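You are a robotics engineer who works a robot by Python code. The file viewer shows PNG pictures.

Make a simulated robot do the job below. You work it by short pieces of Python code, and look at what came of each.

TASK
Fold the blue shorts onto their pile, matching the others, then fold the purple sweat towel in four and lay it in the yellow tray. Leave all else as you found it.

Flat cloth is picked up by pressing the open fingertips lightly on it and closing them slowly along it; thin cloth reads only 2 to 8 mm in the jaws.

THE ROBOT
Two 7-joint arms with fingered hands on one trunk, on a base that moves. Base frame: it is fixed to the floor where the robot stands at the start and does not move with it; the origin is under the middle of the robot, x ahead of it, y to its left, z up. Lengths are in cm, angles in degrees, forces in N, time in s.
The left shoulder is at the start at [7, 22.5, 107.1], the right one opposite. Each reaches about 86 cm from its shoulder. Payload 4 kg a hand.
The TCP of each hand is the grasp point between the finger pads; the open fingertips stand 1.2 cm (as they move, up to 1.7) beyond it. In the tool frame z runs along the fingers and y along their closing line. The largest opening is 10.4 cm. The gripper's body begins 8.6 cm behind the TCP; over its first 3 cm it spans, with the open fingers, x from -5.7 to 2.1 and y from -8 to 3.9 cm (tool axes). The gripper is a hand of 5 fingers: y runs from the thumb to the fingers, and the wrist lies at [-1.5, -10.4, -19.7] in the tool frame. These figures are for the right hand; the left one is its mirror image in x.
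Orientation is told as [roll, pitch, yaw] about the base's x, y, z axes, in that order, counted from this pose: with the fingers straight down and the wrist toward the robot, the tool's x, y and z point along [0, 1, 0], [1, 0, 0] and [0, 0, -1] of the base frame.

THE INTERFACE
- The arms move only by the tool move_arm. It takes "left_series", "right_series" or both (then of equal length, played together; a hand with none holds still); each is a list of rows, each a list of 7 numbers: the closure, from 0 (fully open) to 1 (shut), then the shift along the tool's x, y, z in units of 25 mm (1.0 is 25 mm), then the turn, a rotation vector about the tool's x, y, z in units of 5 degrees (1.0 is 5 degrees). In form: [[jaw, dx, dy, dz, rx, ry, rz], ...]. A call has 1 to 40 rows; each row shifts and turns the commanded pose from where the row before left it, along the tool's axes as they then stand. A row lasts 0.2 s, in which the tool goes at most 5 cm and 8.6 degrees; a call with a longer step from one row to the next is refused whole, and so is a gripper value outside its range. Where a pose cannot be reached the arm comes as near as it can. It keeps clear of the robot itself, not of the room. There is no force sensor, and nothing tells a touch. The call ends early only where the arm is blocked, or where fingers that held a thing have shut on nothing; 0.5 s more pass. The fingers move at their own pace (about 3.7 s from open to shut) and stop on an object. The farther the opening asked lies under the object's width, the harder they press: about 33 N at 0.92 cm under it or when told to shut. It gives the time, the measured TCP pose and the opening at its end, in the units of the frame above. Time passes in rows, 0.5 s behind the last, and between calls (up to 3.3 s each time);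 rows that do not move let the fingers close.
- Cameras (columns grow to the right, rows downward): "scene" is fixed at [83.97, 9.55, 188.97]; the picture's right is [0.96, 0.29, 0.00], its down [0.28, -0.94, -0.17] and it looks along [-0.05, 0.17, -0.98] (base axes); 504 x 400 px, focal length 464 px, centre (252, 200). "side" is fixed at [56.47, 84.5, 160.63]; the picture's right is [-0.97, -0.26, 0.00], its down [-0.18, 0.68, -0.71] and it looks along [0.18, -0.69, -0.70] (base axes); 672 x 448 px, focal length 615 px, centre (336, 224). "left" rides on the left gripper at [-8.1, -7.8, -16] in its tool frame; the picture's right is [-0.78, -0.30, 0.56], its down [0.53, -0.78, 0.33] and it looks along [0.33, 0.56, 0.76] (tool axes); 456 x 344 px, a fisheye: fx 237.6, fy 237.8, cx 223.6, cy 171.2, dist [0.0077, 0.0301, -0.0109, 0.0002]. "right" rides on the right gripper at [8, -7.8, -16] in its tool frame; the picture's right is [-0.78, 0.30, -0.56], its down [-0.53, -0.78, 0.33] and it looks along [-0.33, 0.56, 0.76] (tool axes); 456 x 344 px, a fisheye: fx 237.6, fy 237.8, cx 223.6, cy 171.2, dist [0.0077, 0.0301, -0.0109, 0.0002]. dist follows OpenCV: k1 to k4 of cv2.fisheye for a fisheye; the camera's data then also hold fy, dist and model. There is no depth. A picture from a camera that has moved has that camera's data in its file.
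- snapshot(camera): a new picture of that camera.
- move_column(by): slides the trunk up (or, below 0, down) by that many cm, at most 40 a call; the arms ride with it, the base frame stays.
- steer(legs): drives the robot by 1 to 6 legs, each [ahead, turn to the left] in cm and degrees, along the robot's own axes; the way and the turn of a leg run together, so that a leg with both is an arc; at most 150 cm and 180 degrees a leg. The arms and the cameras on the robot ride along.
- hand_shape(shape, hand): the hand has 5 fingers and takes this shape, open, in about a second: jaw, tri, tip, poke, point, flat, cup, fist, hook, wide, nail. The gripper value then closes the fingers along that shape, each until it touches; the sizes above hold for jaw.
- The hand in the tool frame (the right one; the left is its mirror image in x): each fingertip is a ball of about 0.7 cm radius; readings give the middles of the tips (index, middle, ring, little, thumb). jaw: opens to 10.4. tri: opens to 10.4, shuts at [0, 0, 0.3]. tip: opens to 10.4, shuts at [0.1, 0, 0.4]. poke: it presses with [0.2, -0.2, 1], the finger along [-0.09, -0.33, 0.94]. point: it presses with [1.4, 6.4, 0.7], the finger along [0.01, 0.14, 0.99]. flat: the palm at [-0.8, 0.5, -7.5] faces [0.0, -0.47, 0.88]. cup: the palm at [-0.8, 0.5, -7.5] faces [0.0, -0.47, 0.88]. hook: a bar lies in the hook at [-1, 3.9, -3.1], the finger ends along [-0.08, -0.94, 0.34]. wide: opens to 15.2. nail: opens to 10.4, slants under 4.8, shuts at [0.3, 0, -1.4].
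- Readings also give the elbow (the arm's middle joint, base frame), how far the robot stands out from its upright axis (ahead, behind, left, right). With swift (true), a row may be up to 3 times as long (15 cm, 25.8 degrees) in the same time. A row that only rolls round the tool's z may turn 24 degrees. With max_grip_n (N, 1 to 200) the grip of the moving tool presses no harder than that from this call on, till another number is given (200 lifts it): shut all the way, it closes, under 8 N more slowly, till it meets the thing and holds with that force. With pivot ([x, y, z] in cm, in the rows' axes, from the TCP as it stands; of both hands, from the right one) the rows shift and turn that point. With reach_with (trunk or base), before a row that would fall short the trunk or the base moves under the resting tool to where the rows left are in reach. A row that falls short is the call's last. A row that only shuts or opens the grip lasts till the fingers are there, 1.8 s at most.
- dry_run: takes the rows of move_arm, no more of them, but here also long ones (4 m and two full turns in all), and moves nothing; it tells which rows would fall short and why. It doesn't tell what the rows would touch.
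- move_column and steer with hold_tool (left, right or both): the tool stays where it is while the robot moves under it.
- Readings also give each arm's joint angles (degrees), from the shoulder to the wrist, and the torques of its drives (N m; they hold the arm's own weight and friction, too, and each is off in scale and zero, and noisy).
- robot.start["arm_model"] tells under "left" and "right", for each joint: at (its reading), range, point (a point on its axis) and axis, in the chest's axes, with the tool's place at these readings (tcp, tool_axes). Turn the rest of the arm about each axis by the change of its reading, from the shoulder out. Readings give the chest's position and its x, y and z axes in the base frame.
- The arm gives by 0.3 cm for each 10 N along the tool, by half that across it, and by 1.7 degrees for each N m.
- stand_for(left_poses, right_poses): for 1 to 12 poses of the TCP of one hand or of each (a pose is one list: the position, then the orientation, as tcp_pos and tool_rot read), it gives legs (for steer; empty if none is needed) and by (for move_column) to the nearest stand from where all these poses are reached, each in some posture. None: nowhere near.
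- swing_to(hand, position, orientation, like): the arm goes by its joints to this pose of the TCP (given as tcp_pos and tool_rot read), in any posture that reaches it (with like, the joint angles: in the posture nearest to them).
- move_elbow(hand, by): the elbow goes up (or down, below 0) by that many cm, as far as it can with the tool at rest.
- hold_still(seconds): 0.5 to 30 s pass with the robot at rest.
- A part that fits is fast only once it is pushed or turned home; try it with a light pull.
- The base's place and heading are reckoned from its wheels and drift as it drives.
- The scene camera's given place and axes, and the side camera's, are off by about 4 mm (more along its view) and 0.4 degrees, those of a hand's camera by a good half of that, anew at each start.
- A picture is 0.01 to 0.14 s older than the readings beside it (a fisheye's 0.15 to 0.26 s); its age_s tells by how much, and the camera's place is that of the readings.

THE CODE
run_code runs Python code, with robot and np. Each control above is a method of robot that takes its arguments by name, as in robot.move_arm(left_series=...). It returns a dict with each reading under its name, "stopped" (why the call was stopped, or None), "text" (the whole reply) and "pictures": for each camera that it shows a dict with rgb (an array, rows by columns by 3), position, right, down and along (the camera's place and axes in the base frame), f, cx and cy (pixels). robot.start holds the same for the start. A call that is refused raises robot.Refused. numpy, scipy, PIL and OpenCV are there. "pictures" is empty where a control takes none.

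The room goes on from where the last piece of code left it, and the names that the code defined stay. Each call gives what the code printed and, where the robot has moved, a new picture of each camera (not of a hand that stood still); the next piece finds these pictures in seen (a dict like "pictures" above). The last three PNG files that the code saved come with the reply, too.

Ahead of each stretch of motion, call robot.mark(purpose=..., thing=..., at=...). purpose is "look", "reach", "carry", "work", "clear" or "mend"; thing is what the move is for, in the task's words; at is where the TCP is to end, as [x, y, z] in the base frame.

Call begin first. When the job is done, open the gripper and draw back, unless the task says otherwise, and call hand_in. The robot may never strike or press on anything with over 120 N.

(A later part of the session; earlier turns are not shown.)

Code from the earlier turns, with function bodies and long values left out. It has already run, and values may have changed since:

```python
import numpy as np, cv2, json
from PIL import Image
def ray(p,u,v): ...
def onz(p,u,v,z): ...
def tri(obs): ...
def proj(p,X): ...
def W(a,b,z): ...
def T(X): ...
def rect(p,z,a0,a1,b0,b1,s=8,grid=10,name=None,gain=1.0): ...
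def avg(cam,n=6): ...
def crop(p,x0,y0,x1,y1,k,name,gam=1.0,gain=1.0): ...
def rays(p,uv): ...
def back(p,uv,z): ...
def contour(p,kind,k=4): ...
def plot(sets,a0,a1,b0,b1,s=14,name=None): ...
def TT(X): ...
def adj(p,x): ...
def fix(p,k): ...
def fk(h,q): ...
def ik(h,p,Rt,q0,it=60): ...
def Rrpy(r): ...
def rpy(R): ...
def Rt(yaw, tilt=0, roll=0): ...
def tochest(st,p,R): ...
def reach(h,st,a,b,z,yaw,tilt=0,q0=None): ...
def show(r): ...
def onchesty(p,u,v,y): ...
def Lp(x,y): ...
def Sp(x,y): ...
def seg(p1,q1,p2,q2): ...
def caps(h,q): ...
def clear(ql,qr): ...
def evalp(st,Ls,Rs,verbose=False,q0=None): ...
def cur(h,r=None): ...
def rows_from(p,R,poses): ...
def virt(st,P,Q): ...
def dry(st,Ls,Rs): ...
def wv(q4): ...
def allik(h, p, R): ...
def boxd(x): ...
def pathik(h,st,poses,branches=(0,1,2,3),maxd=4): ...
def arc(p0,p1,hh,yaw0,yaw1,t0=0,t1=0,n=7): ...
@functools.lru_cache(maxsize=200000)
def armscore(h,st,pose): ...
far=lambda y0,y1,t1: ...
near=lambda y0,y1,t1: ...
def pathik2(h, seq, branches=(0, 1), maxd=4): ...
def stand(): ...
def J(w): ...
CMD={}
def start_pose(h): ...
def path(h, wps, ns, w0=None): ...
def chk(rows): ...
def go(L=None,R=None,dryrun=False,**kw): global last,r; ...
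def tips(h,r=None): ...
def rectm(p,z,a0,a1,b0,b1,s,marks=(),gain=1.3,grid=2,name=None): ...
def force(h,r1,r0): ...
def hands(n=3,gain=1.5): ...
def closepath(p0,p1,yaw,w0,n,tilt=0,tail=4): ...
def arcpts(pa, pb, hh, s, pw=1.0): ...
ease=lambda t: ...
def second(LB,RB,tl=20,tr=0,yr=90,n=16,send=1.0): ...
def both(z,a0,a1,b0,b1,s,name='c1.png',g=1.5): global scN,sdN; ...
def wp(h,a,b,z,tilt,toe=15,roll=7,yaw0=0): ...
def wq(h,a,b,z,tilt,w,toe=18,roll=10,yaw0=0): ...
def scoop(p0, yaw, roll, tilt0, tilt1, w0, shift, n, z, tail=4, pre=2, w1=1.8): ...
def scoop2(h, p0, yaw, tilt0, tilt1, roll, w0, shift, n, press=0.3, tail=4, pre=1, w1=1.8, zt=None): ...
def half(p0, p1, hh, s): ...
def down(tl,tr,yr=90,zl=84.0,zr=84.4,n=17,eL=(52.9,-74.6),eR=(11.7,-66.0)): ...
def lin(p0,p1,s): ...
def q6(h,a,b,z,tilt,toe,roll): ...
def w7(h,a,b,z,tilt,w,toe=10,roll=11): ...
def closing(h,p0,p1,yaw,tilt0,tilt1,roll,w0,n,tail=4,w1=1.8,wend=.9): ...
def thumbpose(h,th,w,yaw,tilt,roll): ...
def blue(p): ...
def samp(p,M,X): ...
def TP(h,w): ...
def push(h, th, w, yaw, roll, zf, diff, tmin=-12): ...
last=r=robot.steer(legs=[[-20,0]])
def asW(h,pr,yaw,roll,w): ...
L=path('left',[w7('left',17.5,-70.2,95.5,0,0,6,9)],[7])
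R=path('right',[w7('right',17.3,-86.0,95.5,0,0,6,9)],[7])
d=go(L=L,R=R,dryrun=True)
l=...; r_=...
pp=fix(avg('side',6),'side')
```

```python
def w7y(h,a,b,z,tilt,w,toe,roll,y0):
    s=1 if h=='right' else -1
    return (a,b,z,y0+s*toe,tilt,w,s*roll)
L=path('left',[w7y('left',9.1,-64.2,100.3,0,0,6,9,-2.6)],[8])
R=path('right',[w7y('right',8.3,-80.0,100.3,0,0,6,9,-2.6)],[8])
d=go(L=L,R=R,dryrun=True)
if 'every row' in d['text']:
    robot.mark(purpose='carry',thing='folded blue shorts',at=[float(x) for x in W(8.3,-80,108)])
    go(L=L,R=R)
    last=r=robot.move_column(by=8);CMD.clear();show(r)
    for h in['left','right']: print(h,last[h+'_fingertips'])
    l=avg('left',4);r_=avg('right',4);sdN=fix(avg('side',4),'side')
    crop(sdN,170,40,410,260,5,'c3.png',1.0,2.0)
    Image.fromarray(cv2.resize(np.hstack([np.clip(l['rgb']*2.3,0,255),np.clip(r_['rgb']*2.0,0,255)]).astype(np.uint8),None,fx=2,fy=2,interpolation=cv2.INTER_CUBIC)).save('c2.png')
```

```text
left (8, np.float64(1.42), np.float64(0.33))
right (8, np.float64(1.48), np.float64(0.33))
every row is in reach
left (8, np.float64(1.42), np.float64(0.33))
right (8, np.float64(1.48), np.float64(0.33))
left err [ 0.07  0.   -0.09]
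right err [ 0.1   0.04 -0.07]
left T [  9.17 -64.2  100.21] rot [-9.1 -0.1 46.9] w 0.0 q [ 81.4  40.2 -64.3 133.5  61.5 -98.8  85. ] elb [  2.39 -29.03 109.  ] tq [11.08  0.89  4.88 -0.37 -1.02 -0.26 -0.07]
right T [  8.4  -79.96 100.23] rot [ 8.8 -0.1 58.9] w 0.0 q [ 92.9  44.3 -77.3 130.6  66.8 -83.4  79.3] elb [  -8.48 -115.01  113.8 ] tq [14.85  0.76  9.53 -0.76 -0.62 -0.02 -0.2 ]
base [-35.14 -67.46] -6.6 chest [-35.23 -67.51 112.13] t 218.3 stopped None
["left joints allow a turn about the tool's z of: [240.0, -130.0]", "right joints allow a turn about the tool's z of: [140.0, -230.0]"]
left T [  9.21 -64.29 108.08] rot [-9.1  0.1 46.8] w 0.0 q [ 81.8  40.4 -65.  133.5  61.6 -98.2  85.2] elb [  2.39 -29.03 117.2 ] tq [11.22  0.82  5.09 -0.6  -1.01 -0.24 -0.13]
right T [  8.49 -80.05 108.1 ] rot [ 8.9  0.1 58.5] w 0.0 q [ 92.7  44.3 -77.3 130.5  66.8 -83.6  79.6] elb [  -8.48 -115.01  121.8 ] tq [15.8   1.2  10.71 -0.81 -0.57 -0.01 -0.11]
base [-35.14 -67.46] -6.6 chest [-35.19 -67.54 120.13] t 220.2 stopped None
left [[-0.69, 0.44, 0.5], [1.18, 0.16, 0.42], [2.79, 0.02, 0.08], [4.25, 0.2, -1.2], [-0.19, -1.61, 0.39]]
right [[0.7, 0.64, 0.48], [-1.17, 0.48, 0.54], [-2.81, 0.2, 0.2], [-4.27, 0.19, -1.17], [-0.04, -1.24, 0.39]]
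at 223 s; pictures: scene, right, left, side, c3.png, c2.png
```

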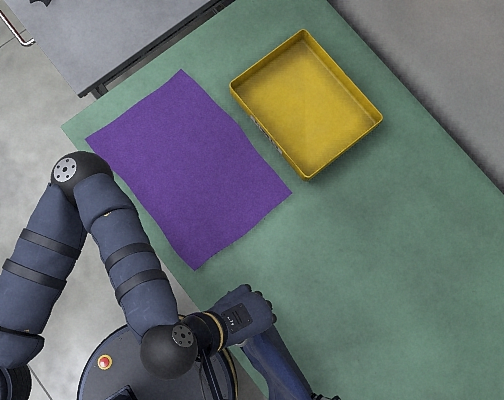

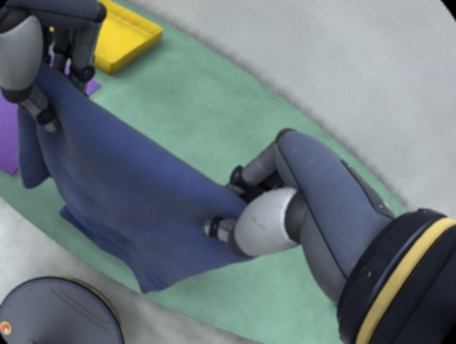

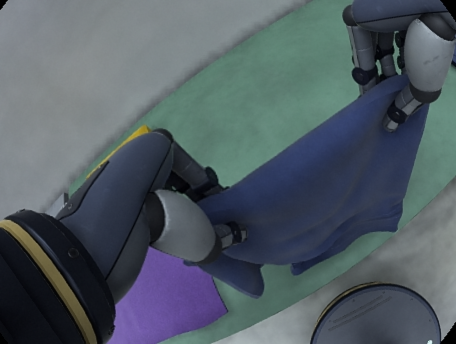

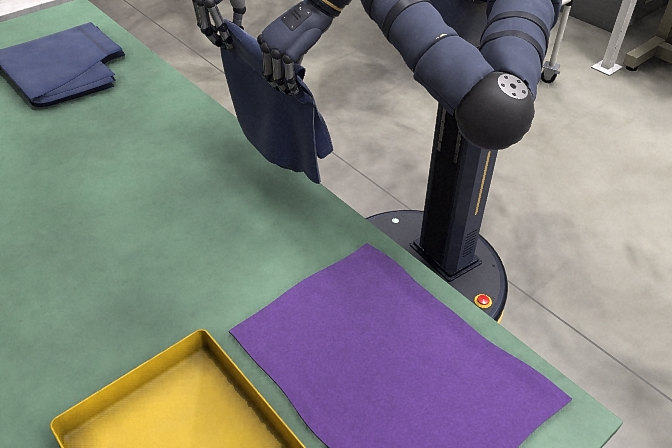

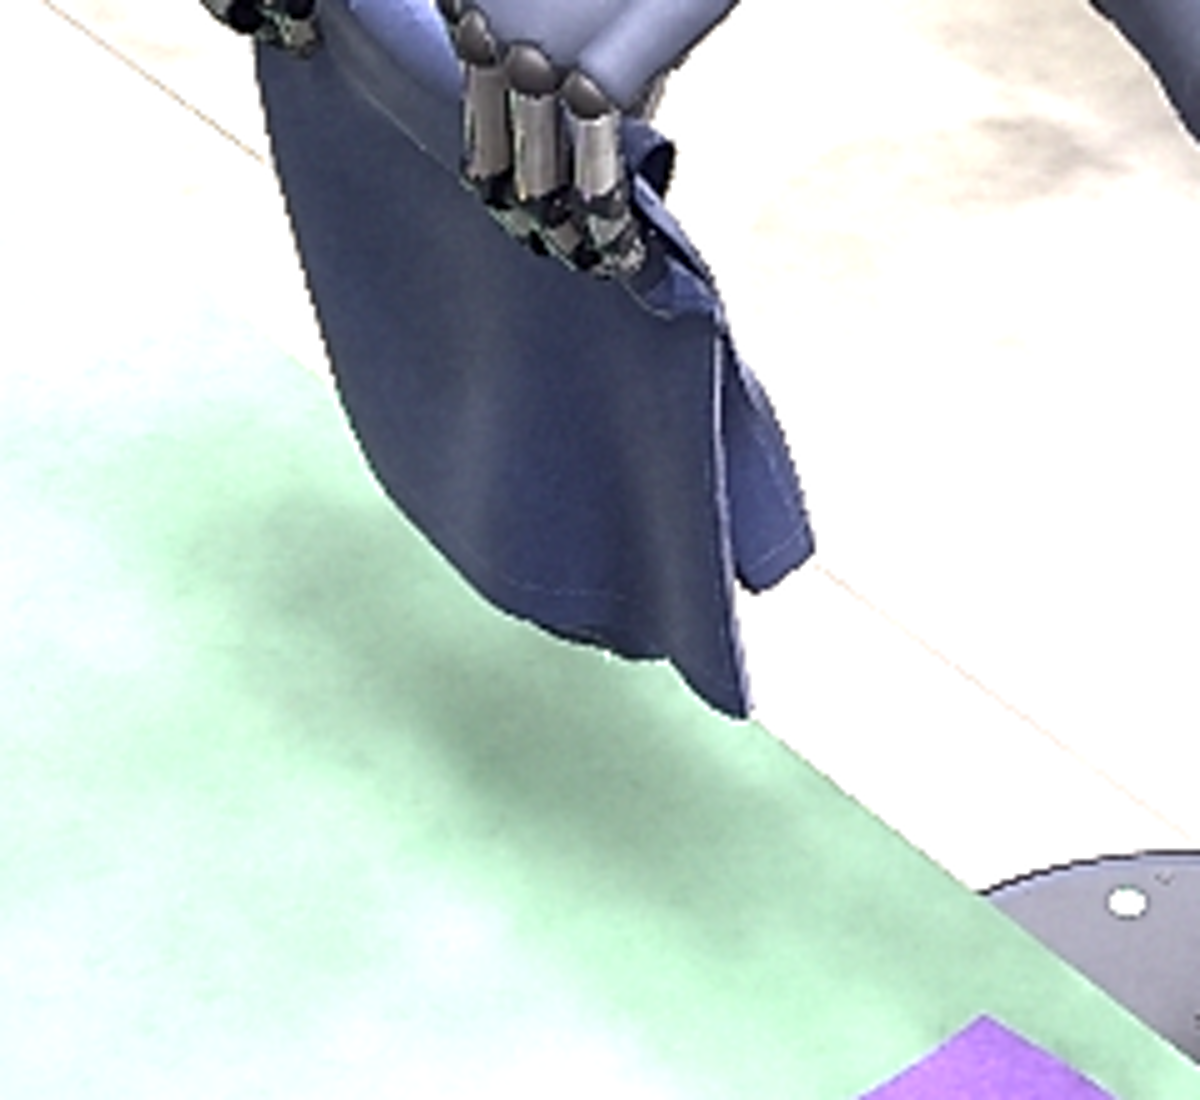

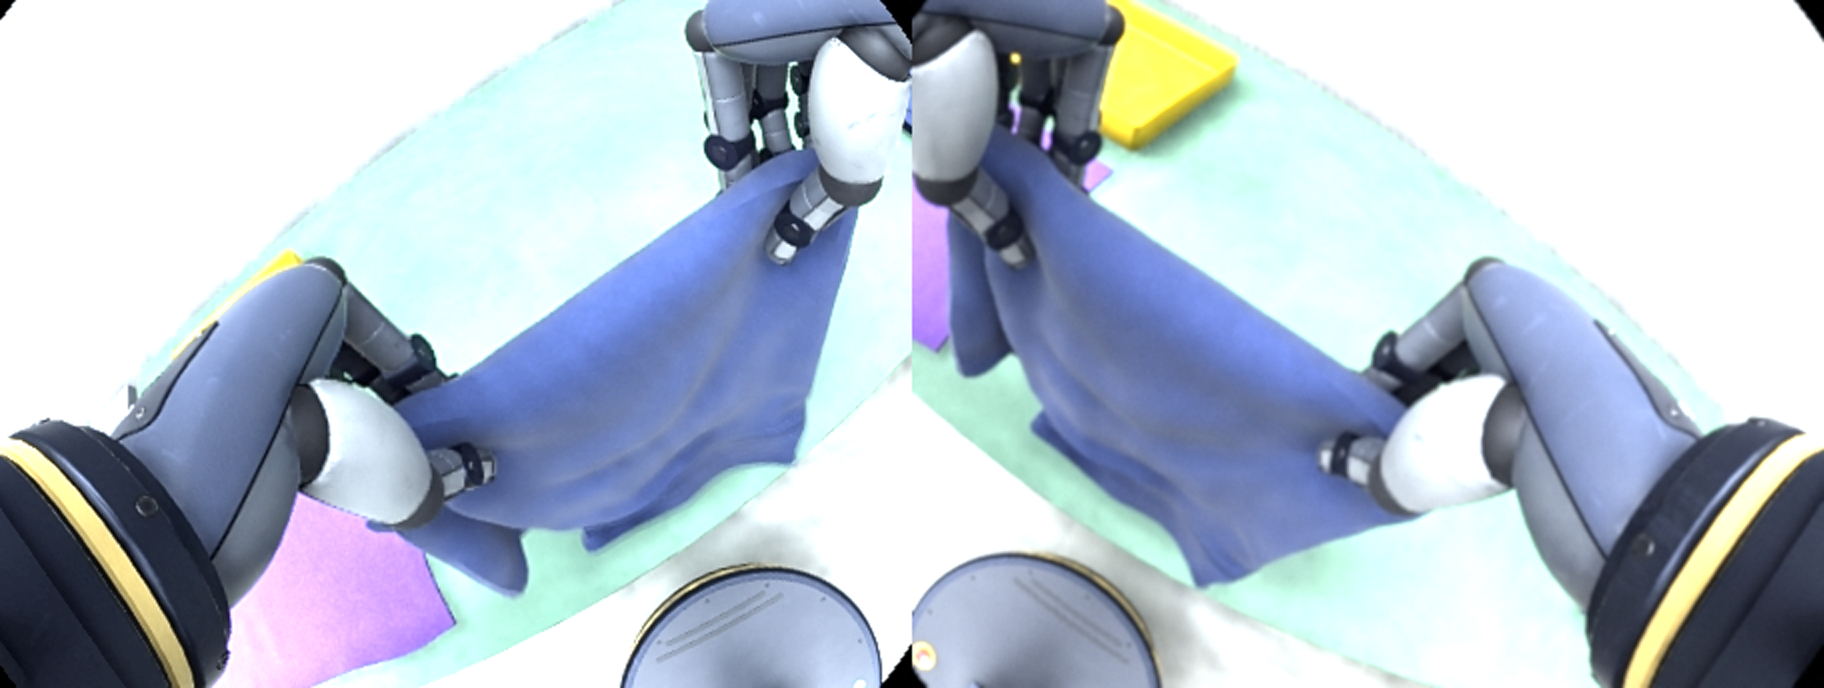

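```python
for nm,pl,pr in [('waist L',(295,273.5),(60.5,214)),('waist R',(396.5,230.5),(146.5,292.5)),('upper hem L',(259,297),(30,187))]:
    X,e=tri([(l,*pl),(r_,*pr)]);print(nm,T(X),e)
X,e=tri([(l,259,297),(sdN,170+812/5,40+548/5)]);print(T(X),e)
X,e=tri([(l,295,273.5),(sdN,170+640/5,40+660/5)]);print(T(X),e)
for z in(88,90,92,94): print(z,T(onz(sdN,170+745/5,40+717/5,z)))
```

```text
waist L [  3.82 -64.34  91.1 ] [0.15, 0.15]
waist R [  0.4  -80.64  86.62] [0.12, 0.12]
upper hem L [  3.85 -58.43  91.91] [0.21, 0.21]
[  3.68 -59.43  94.59] [0.35, 0.35]
[  5.74 -64.88  87.25] [1.71, 1.71]
88 [  6.74 -60.16  88.  ]
90 [  8.17 -58.33  90.  ]
92 [  9.61 -56.5   92.  ]
94 [ 11.05 -54.66  94.  ]
at 223 s; pictures: none, as the robot has not moved
```

```python
robot.mark(purpose='carry',thing='folded blue shorts',at=[float(x) for x in W(11,-153.6,108)])
last=r=robot.steer(legs=[[0,-81.8],[75.5,0],[0,84.4]]);CMD.clear();show(r)
for h in['left','right']: print(h,last[h+'_fingertips'])
l=avg('left',5);r_=avg('right',5);sdN=fix(avg('side',4),'side')
crop(sdN,0,0,240,130,5,'c3.png',1.0,2.0)
i1=rect(l,82.7,-5,50,-175,-115,12,grid=5,gain=2.2);i2=rect(r_,82.7,-5,50,-175,-115,12,grid=5,gain=2.0)
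Image.fromarray(np.hstack([i1,i2])).save('c2.png')
```

```text
left T [  12.03 -141.27  108.13] rot [-9.1  0.  45. ] w 0.0 q [ 81.7  40.6 -64.9 133.5  61.7 -98.   84.9] elb [   6.13 -105.71  117.2 ] tq [10.93  1.06  4.8  -0.51 -1.12 -0.26 -0.03]
right T [  10.9  -157.03  108.17] rot [ 9.  0. 57.] w 0.0 q [ 92.6  44.3 -77.1 130.5  66.7 -83.6  79.6] elb [  -6.94 -191.51  121.7 ] tq [14.81  2.17 10.4  -1.08 -0.65 -0.04 -0.2 ]
base [ -32.61 -143.11] -7.8 chest [ -32.45 -143.39  120.14] t 234.4 stopped None
left [[-0.66, 0.52, 0.5], [1.18, 0.16, 0.42], [2.69, -0.17, -0.14], [4.25, 0.2, -1.2], [-0.39, -1.57, 0.29]]
right [[0.7, 0.64, 0.48], [-1.01, 0.47, 0.61], [-2.78, -0.13, -0.06], [-4.27, 0.19, -1.17], [0.15, -1.24, 0.44]]
at 235 s; pictures: scene, right, left, side, c3.png, c2.png
```

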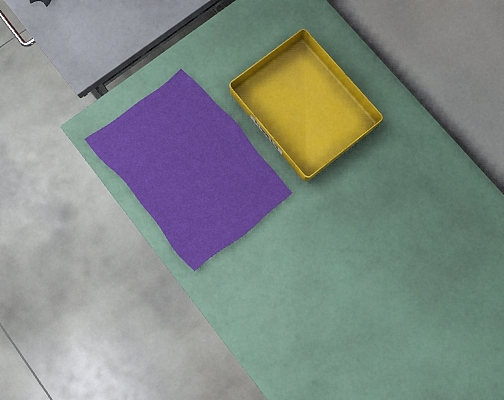

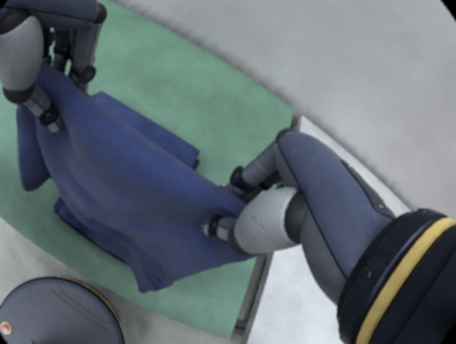

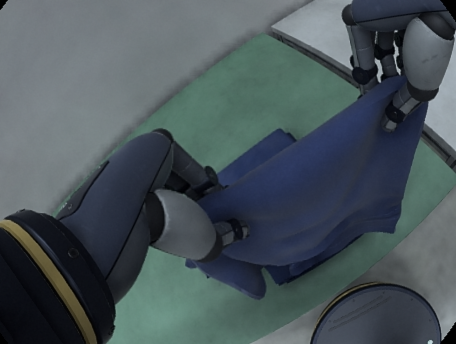

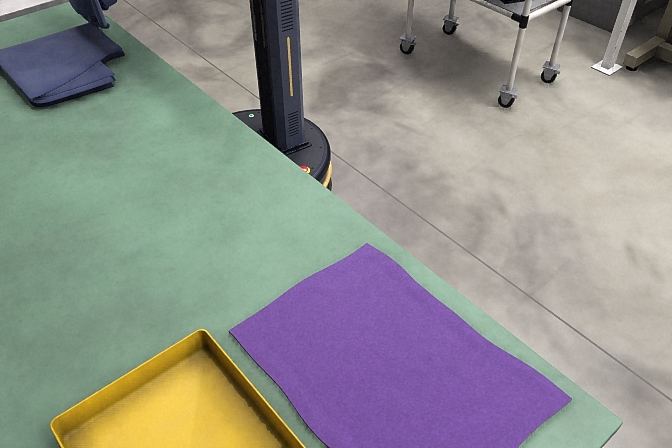

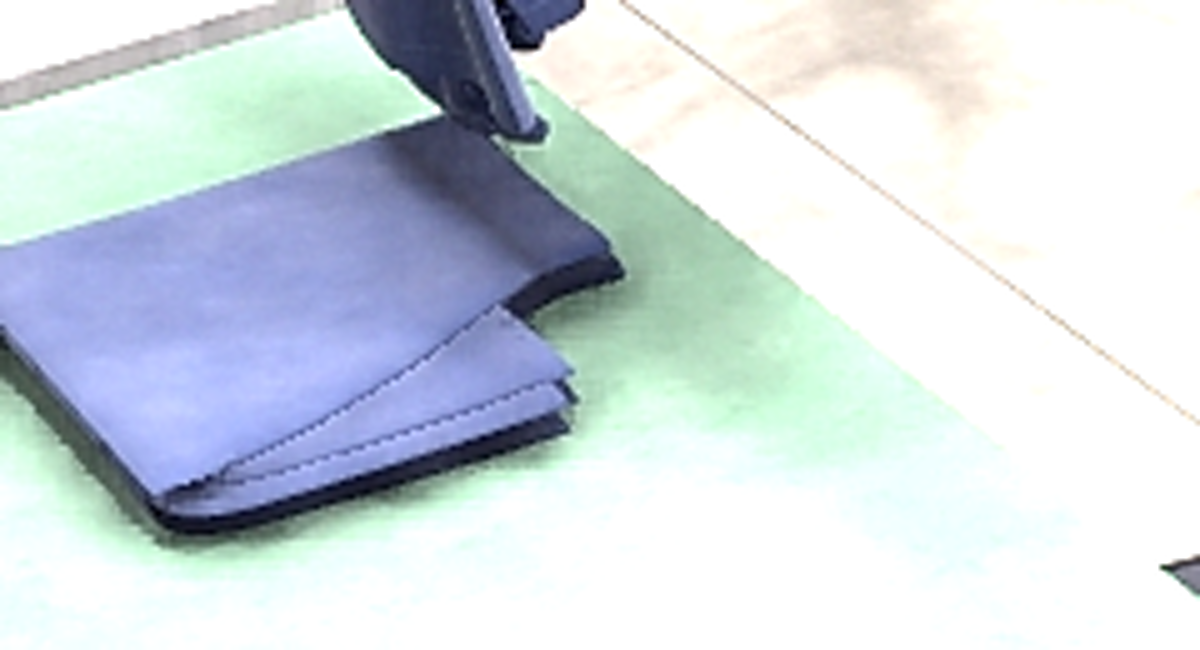

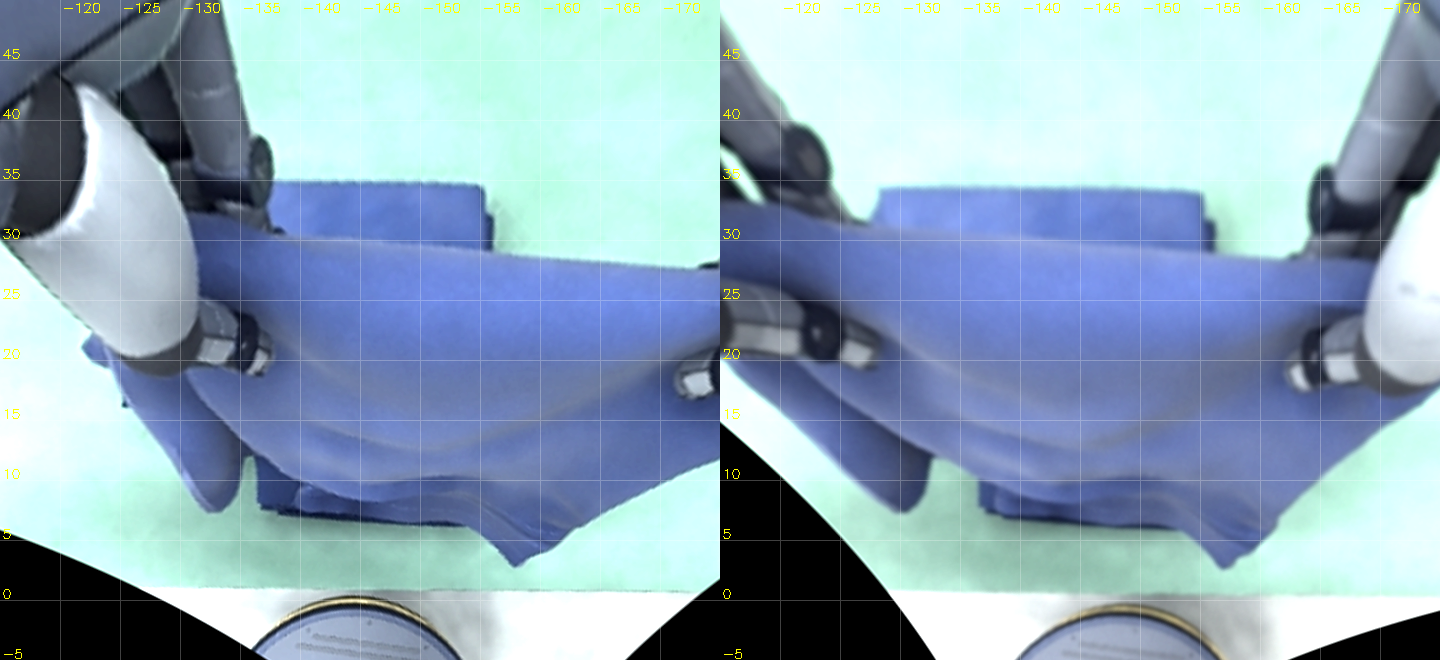

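```python
robot.mark(purpose='carry',thing='folded blue shorts',at=[float(x) for x in W(13,-151,108)])
last=r=robot.steer(legs=[[1.5,7.5]]);CMD.clear();show(r)
l=avg('left',5);r_=avg('right',5);sdN=fix(avg('side',4),'side')
crop(sdN,0,0,240,130,5,'c3.png',1.0,2.0)
i1=rect(l,82.7,-5,50,-175,-115,12,grid=5,gain=2.2);i2=rect(r_,82.7,-5,50,-175,-115,12,grid=5,gain=2.0)
Image.fromarray(np.hstack([i1,i2])).save('c2.png')
Image.fromarray(cv2.resize(np.hstack([np.clip(l['rgb']*2.3,0,255),np.clip(r_['rgb']*2.0,0,255)]).astype(np.uint8),None,fx=2,fy=2,interpolation=cv2.INTER_CUBIC)).save('c1.png')
```

```text
left T [  12.96 -135.62  108.04] rot [-9.2  0.1 52.4] w 0.0 q [ 81.7  40.5 -64.9 133.5  61.6 -98.   84.9] elb [   2.54 -101.26  117.2 ] tq [11.32  1.17  5.17 -0.49 -0.99  0.07 -0.03]
right T [  13.85 -151.32  108.11] rot [ 8.9  0.1 64.3] w 0.0 q [ 92.6  44.2 -77.1 130.5  66.7 -83.7  79.6] elb [   0.53 -187.9   121.7 ] tq [15.41  0.75 10.12  0.04 -0.55  0.17 -0.2 ]
base [ -31.11 -143.41] -0.7 chest [ -30.89 -143.34  120.13] t 236.1 stopped None
at 241 s; pictures: scene, right, left, side, c3.png, c2.png, c1.png
```

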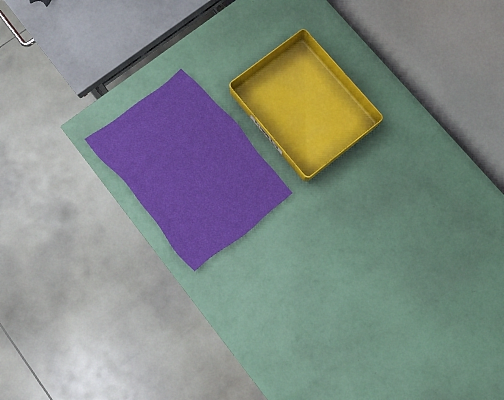

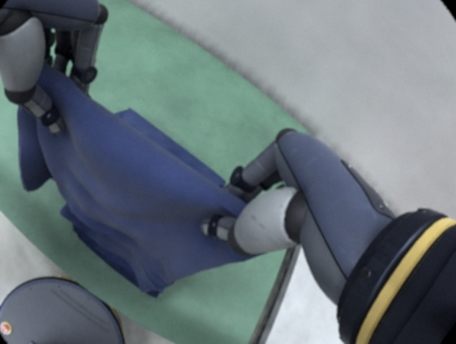

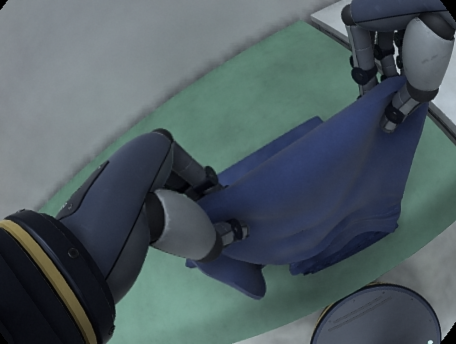

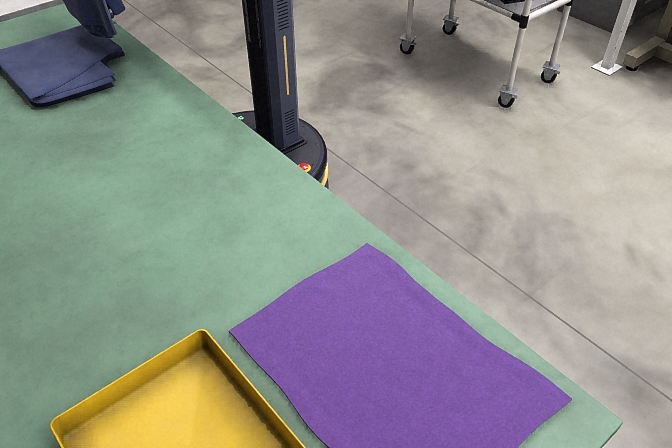

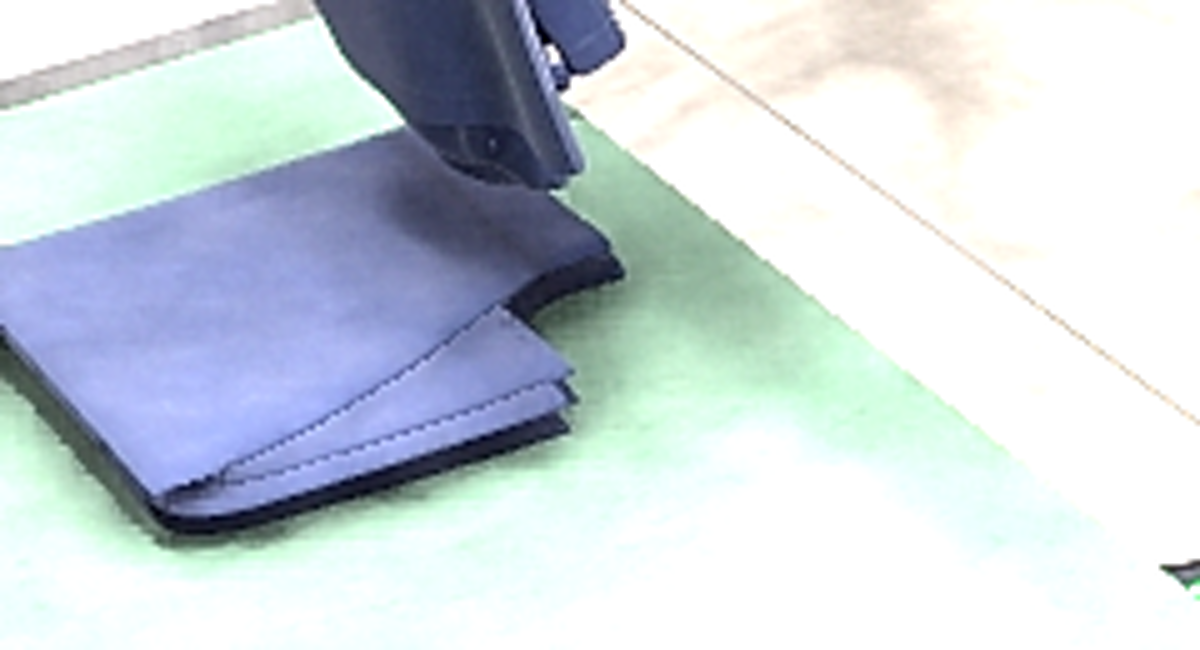

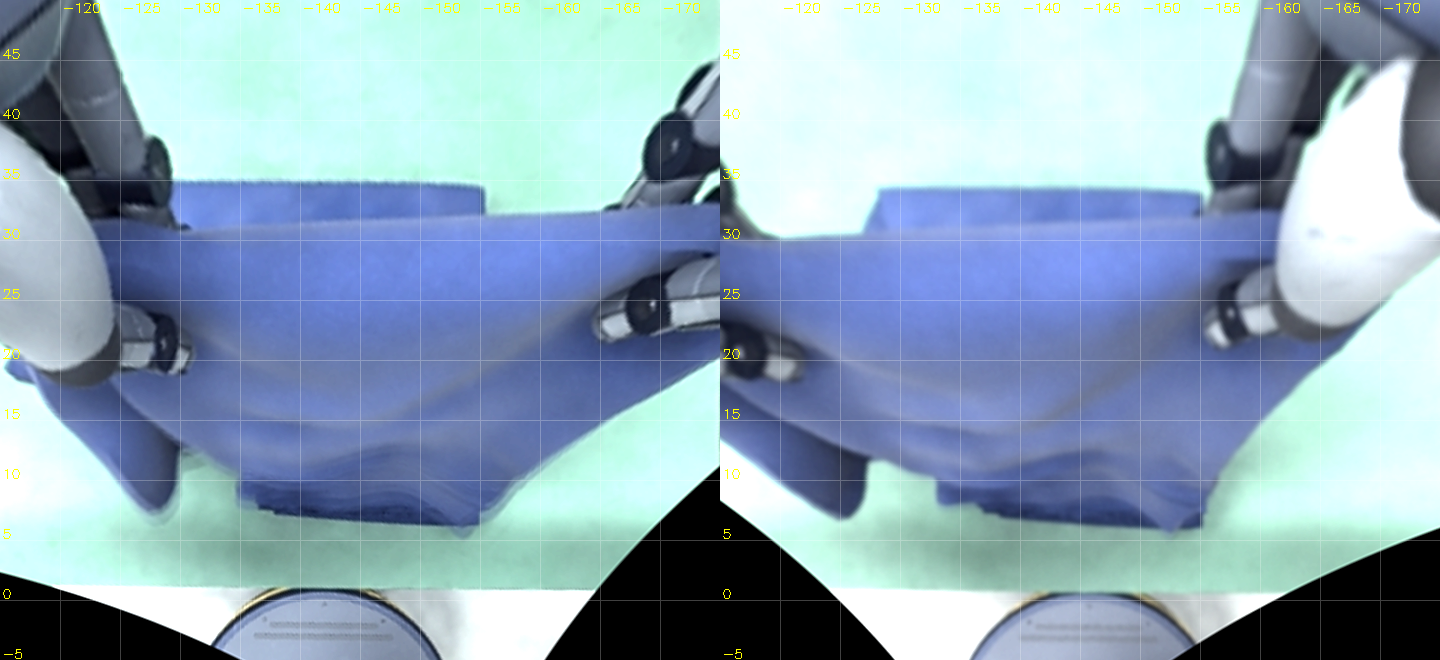

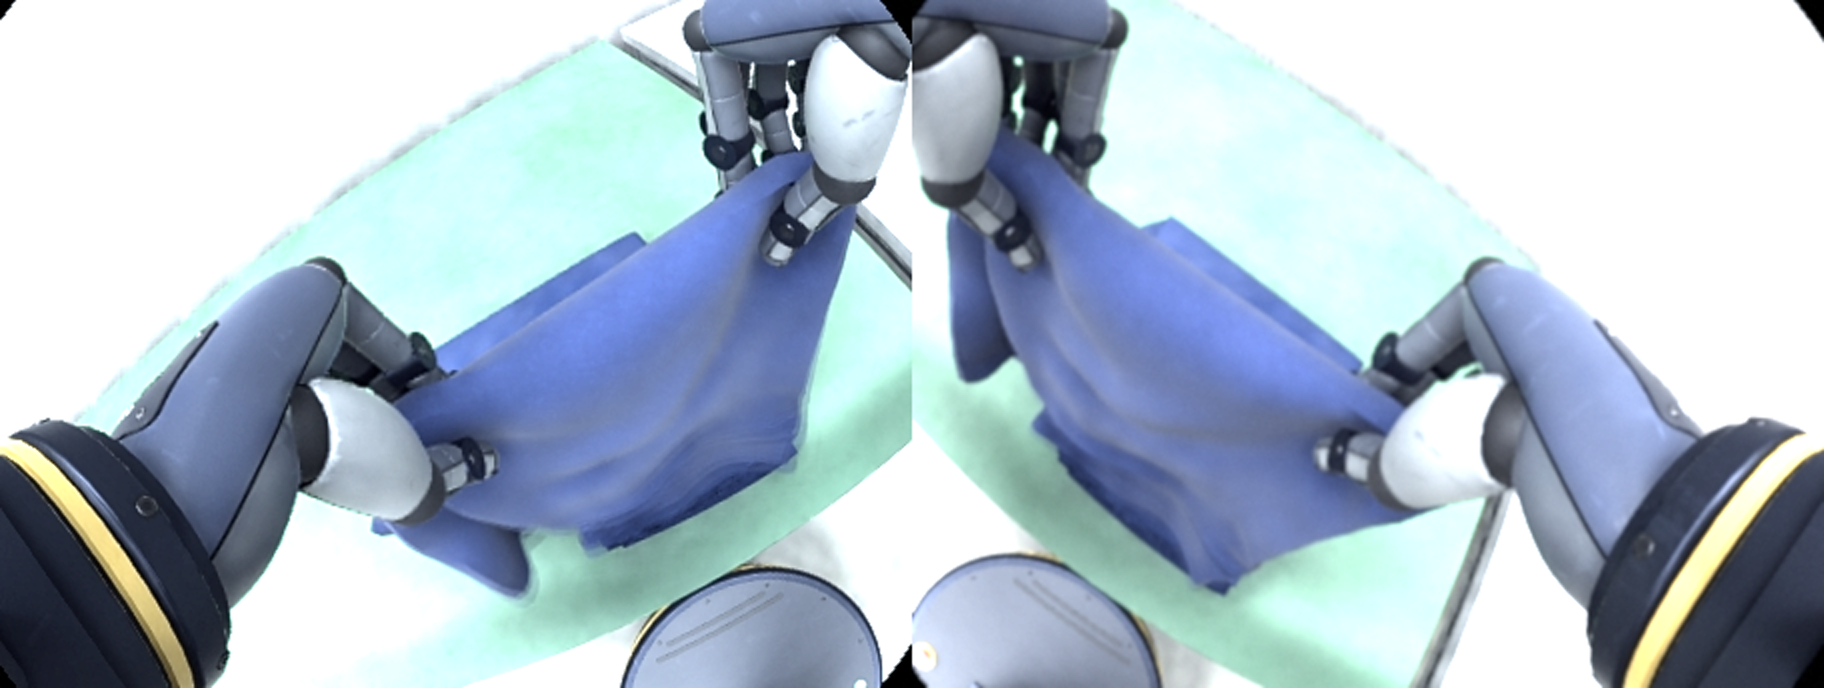

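```python
L=path('left',[w7y('left',13.6,-135.8,104,-4,0,6,9,-.7),w7y('left',17.5,-135.8,98.5,-11,0,6,9,-.7),w7y('left',22,-135.8,93.5,-19,0,6,9,-.7)],[5,6,6])
R=path('right',[w7y('right',13.8,-151.6,104,-4,0,6,9,-.7),w7y('right',17.4,-151.6,98.5,-11,0,6,9,-.7),w7y('right',21.8,-151.6,93.5,-19,0,6,9,-.7)],[5,6,6])
d=go(L=L,R=R,dryrun=True)
if 'every row' in d['text']:
    robot.mark(purpose='carry',thing='folded blue shorts',at=[float(x) for x in R[-1][0]])
    go(L=L,R=R)
    l=avg('left',4);r_=avg('right',4);sdN=fix(avg('side',4),'side')
    crop(sdN,0,0,160,120,8,'c3.png',1.0,2.0)
    i1=rect(l,83,-5,45,-170,-118,14,grid=5,gain=2.2);i2=rect(r_,83,-5,45,-170,-118,14,grid=5,gain=2.0)
    Image.fromarray(np.hstack([i1,i2])).save('c2.png')
```

```text
left (17, np.float64(1.22), np.float64(1.33))
right (17, np.float64(1.21), np.float64(1.33))
every row is in reach
left (17, np.float64(1.22), np.float64(1.33))
right (17, np.float64(1.21), np.float64(1.33))
left err [-0.08 -0.15  0.02]
right err [-0.06 -0.04  0.  ]
left T [  21.92 -135.95   93.52] rot [-9.2 18.7 48.5] w 0.0 q [ 70.4  34.3 -73.  100.7  63.7 -81.9  61.1] elb [   3.3  -104.27  111.1 ] tq [12.91  1.96  5.67  1.61 -0.62  0.07  0.04]
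right T [  21.74 -151.64   93.5 ] rot [ 9.1 18.8 60.8] w 0.0 q [ 79.8  35.1 -85.4 100.5  69.3 -74.4  64.8] elb [   3.31 -183.66  115.3 ] tq [18.44  1.8  11.22  1.4  -0.28  0.1  -0.16]
base [ -31.11 -143.41] -0.7 chest [ -30.97 -143.43  120.09] t 244.5 stopped None
["left joints allow a turn about the tool's z of: [140.0, -130.0]", "right joints allow a turn about the tool's z of: [130.0, -140.0]"]
at 245 s; pictures: scene, right, left, side, c3.png, c2.png
```

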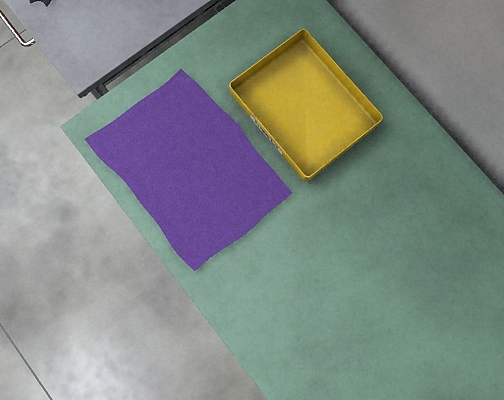

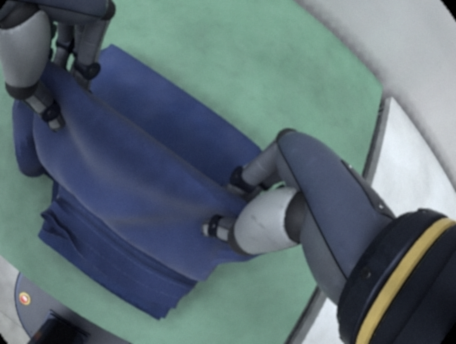

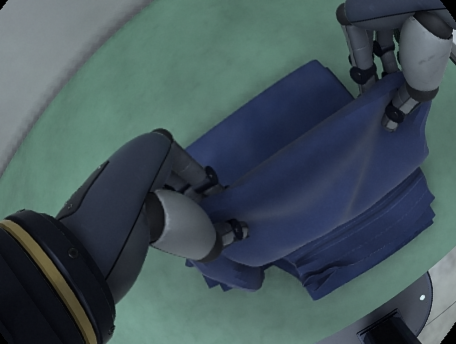

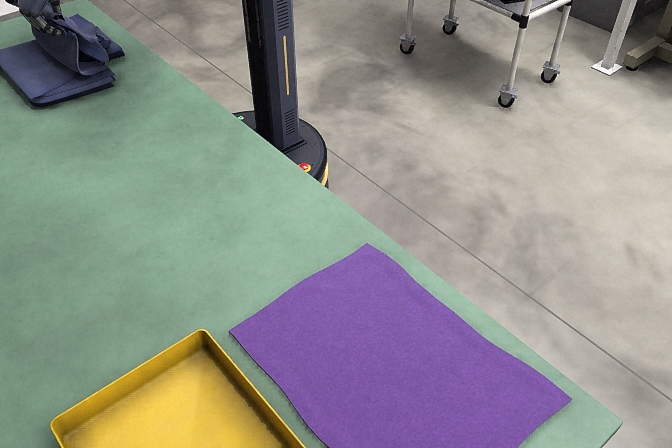

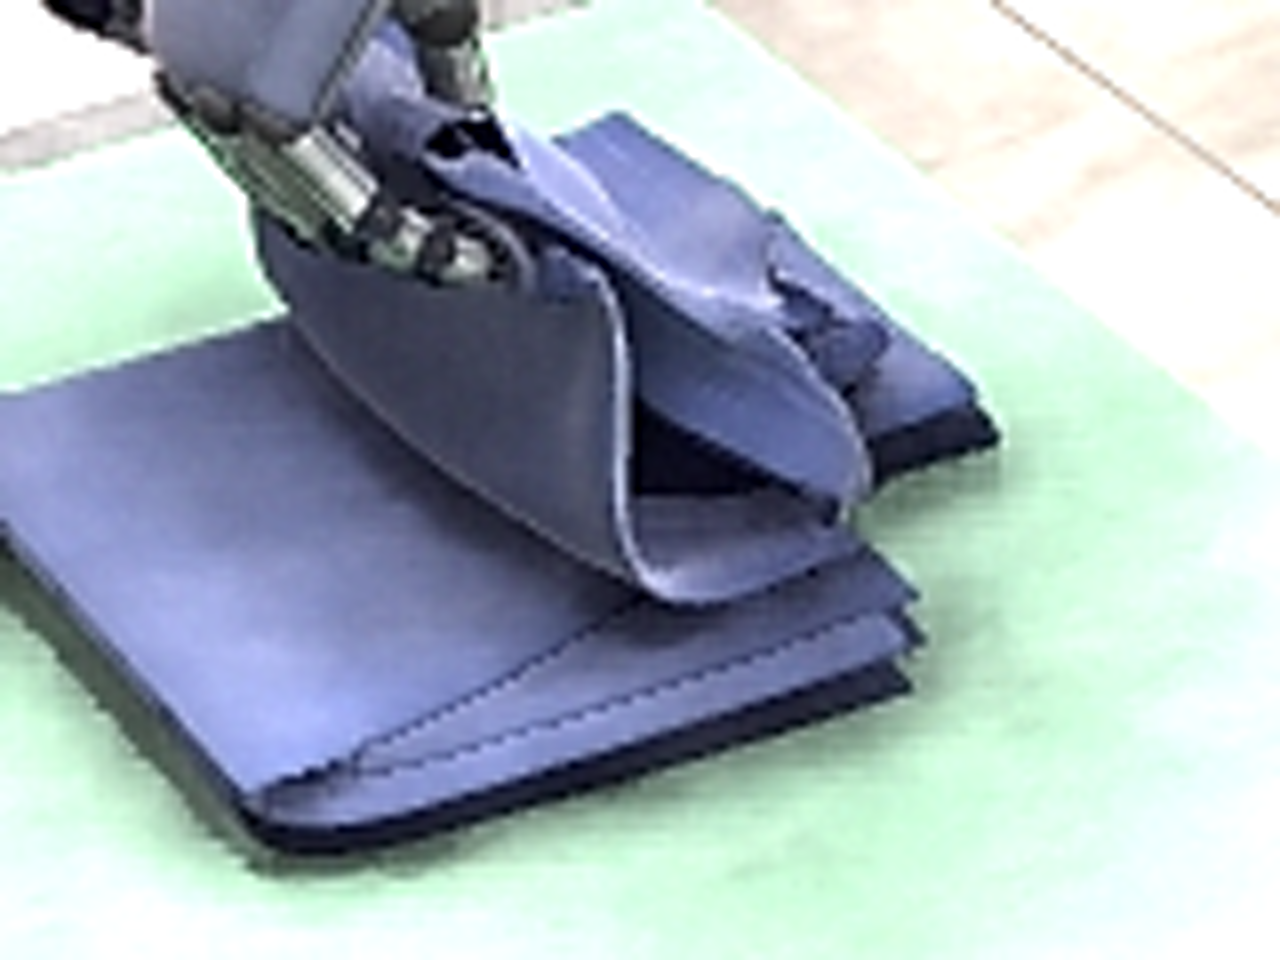

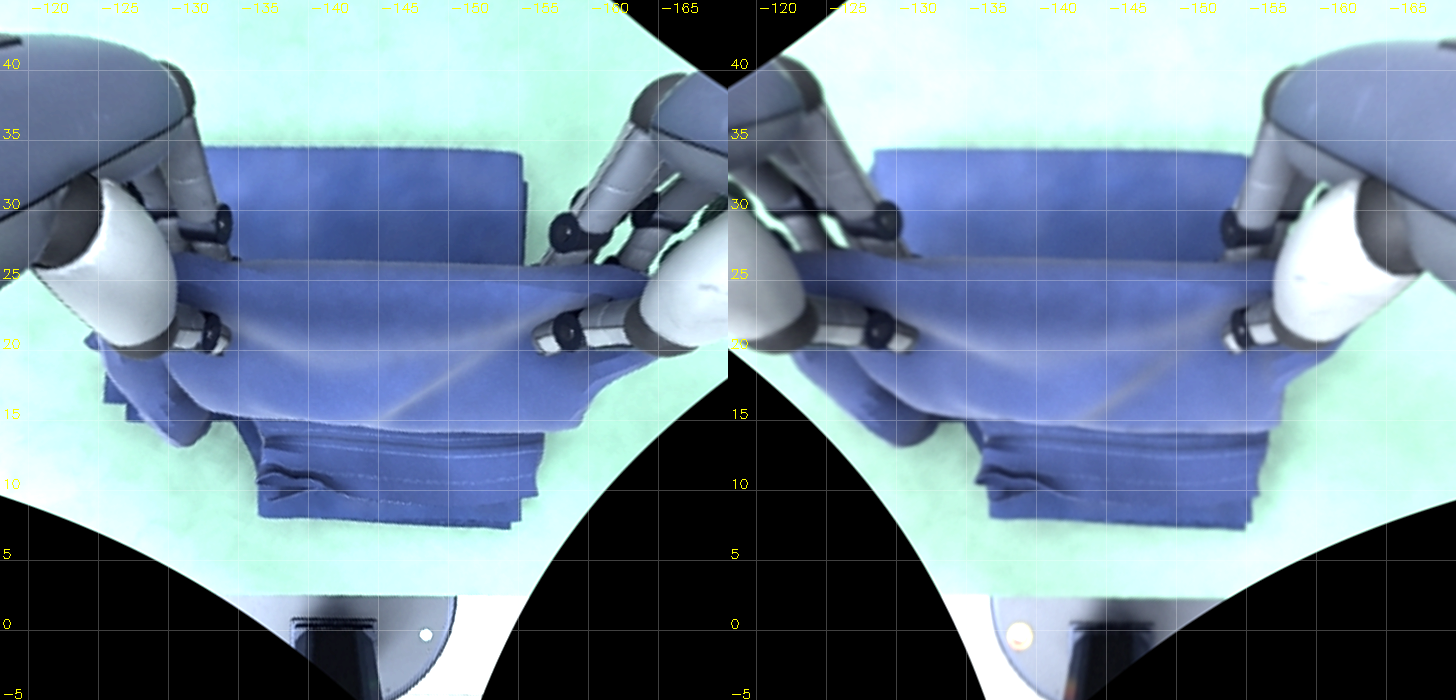

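```python
L=path('left',[w7y('left',27.2,-135.6,90.8,-27,0,6,9,-.7),w7y('left',30.2,-135.5,87,-34,0,6,9,-.7),w7y('left',29.8,-135.5,84.8,-38,0,6,9,-.7)],[5,4,4])
R=path('right',[w7y('right',26.6,-151.3,90.3,-27,0,6,9,-.7),w7y('right',29.4,-151.2,86.8,-34,0,6,9,-.7),w7y('right',29.4,-151.2,84.8,-38,0,6,9,-.7)],[5,4,4])
d=go(L=L,R=R,dryrun=True)
if 'every row' in d['text']:
    robot.mark(purpose='carry',thing='folded blue shorts',at=[float(x) for x in R[-1][0]])
    go(L=L,R=R)
    for h in['left','right']: print(h,np.round(tips(h),2))
    l=avg('left',4);r_=avg('right',4);sdN=fix(avg('side',4),'side')
    crop(sdN,0,0,160,120,8,'c3.png',1.0,2.0)
    i1=rect(l,83.5,-5,45,-170,-118,14,grid=5,gain=2.2);i2=rect(r_,83.5,-5,45,-170,-118,14,grid=5,gain=2.0)
    Image.fromarray(np.hstack([i1,i2])).save('c2.png')
```

```text
left (13, np.float64(1.43), np.float64(1.75))
right (13, np.float64(1.32), np.float64(1.75))
every row is in reach
left (13, np.float64(1.43), np.float64(1.75))
right (13, np.float64(1.32), np.float64(1.75))
left err [ 0.09 -0.12  0.32]
right err [-0.06 -0.03  0.16]
left T [  29.89 -135.62   85.12] rot [-9.1 37.6 48.2] w 0.0 q [ 70.3  12.8 -73.1  48.   74.3 -83.   31.5] elb [   7.1  -115.87  109.6 ] tq [13.6   0.56  2.7   1.43 -0.28 -0.46 -0.17]
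right T [  29.34 -151.23   84.96] rot [ 9.5 38.  60.9] w 0.0 q [ 75.   12.5 -85.6  47.9  85.3 -77.9  33.9] elb [   7.29 -171.52  111.8 ] tq [19.82 -0.04  6.04  1.32  0.05 -0.47 -0.19]
base [ -31.1  -143.41] -0.7 chest [ -31.01 -143.47  120.09] t 247.6 stopped None
["left joints allow a turn about the tool's z of: [50.0, -50.0]", "right joints allow a turn about the tool's z of: [40.0, -50.0]"]
left [[  29.9  -136.31   84.53]
 [  29.66 -134.55   84.52]
 [  29.9  -132.92   85.  ]
 [  30.89 -131.32   85.4 ]
 [  28.4  -135.84   85.87]]
right [[  29.54 -150.44   84.28]
 [  29.37 -152.1    84.15]
 [  29.26 -154.06   84.85]
 [  30.2  -155.57   85.2 ]
 [  28.09 -151.14   85.4 ]]
at 248 s; pictures: scene, right, left, side, c3.png, c2.png
```

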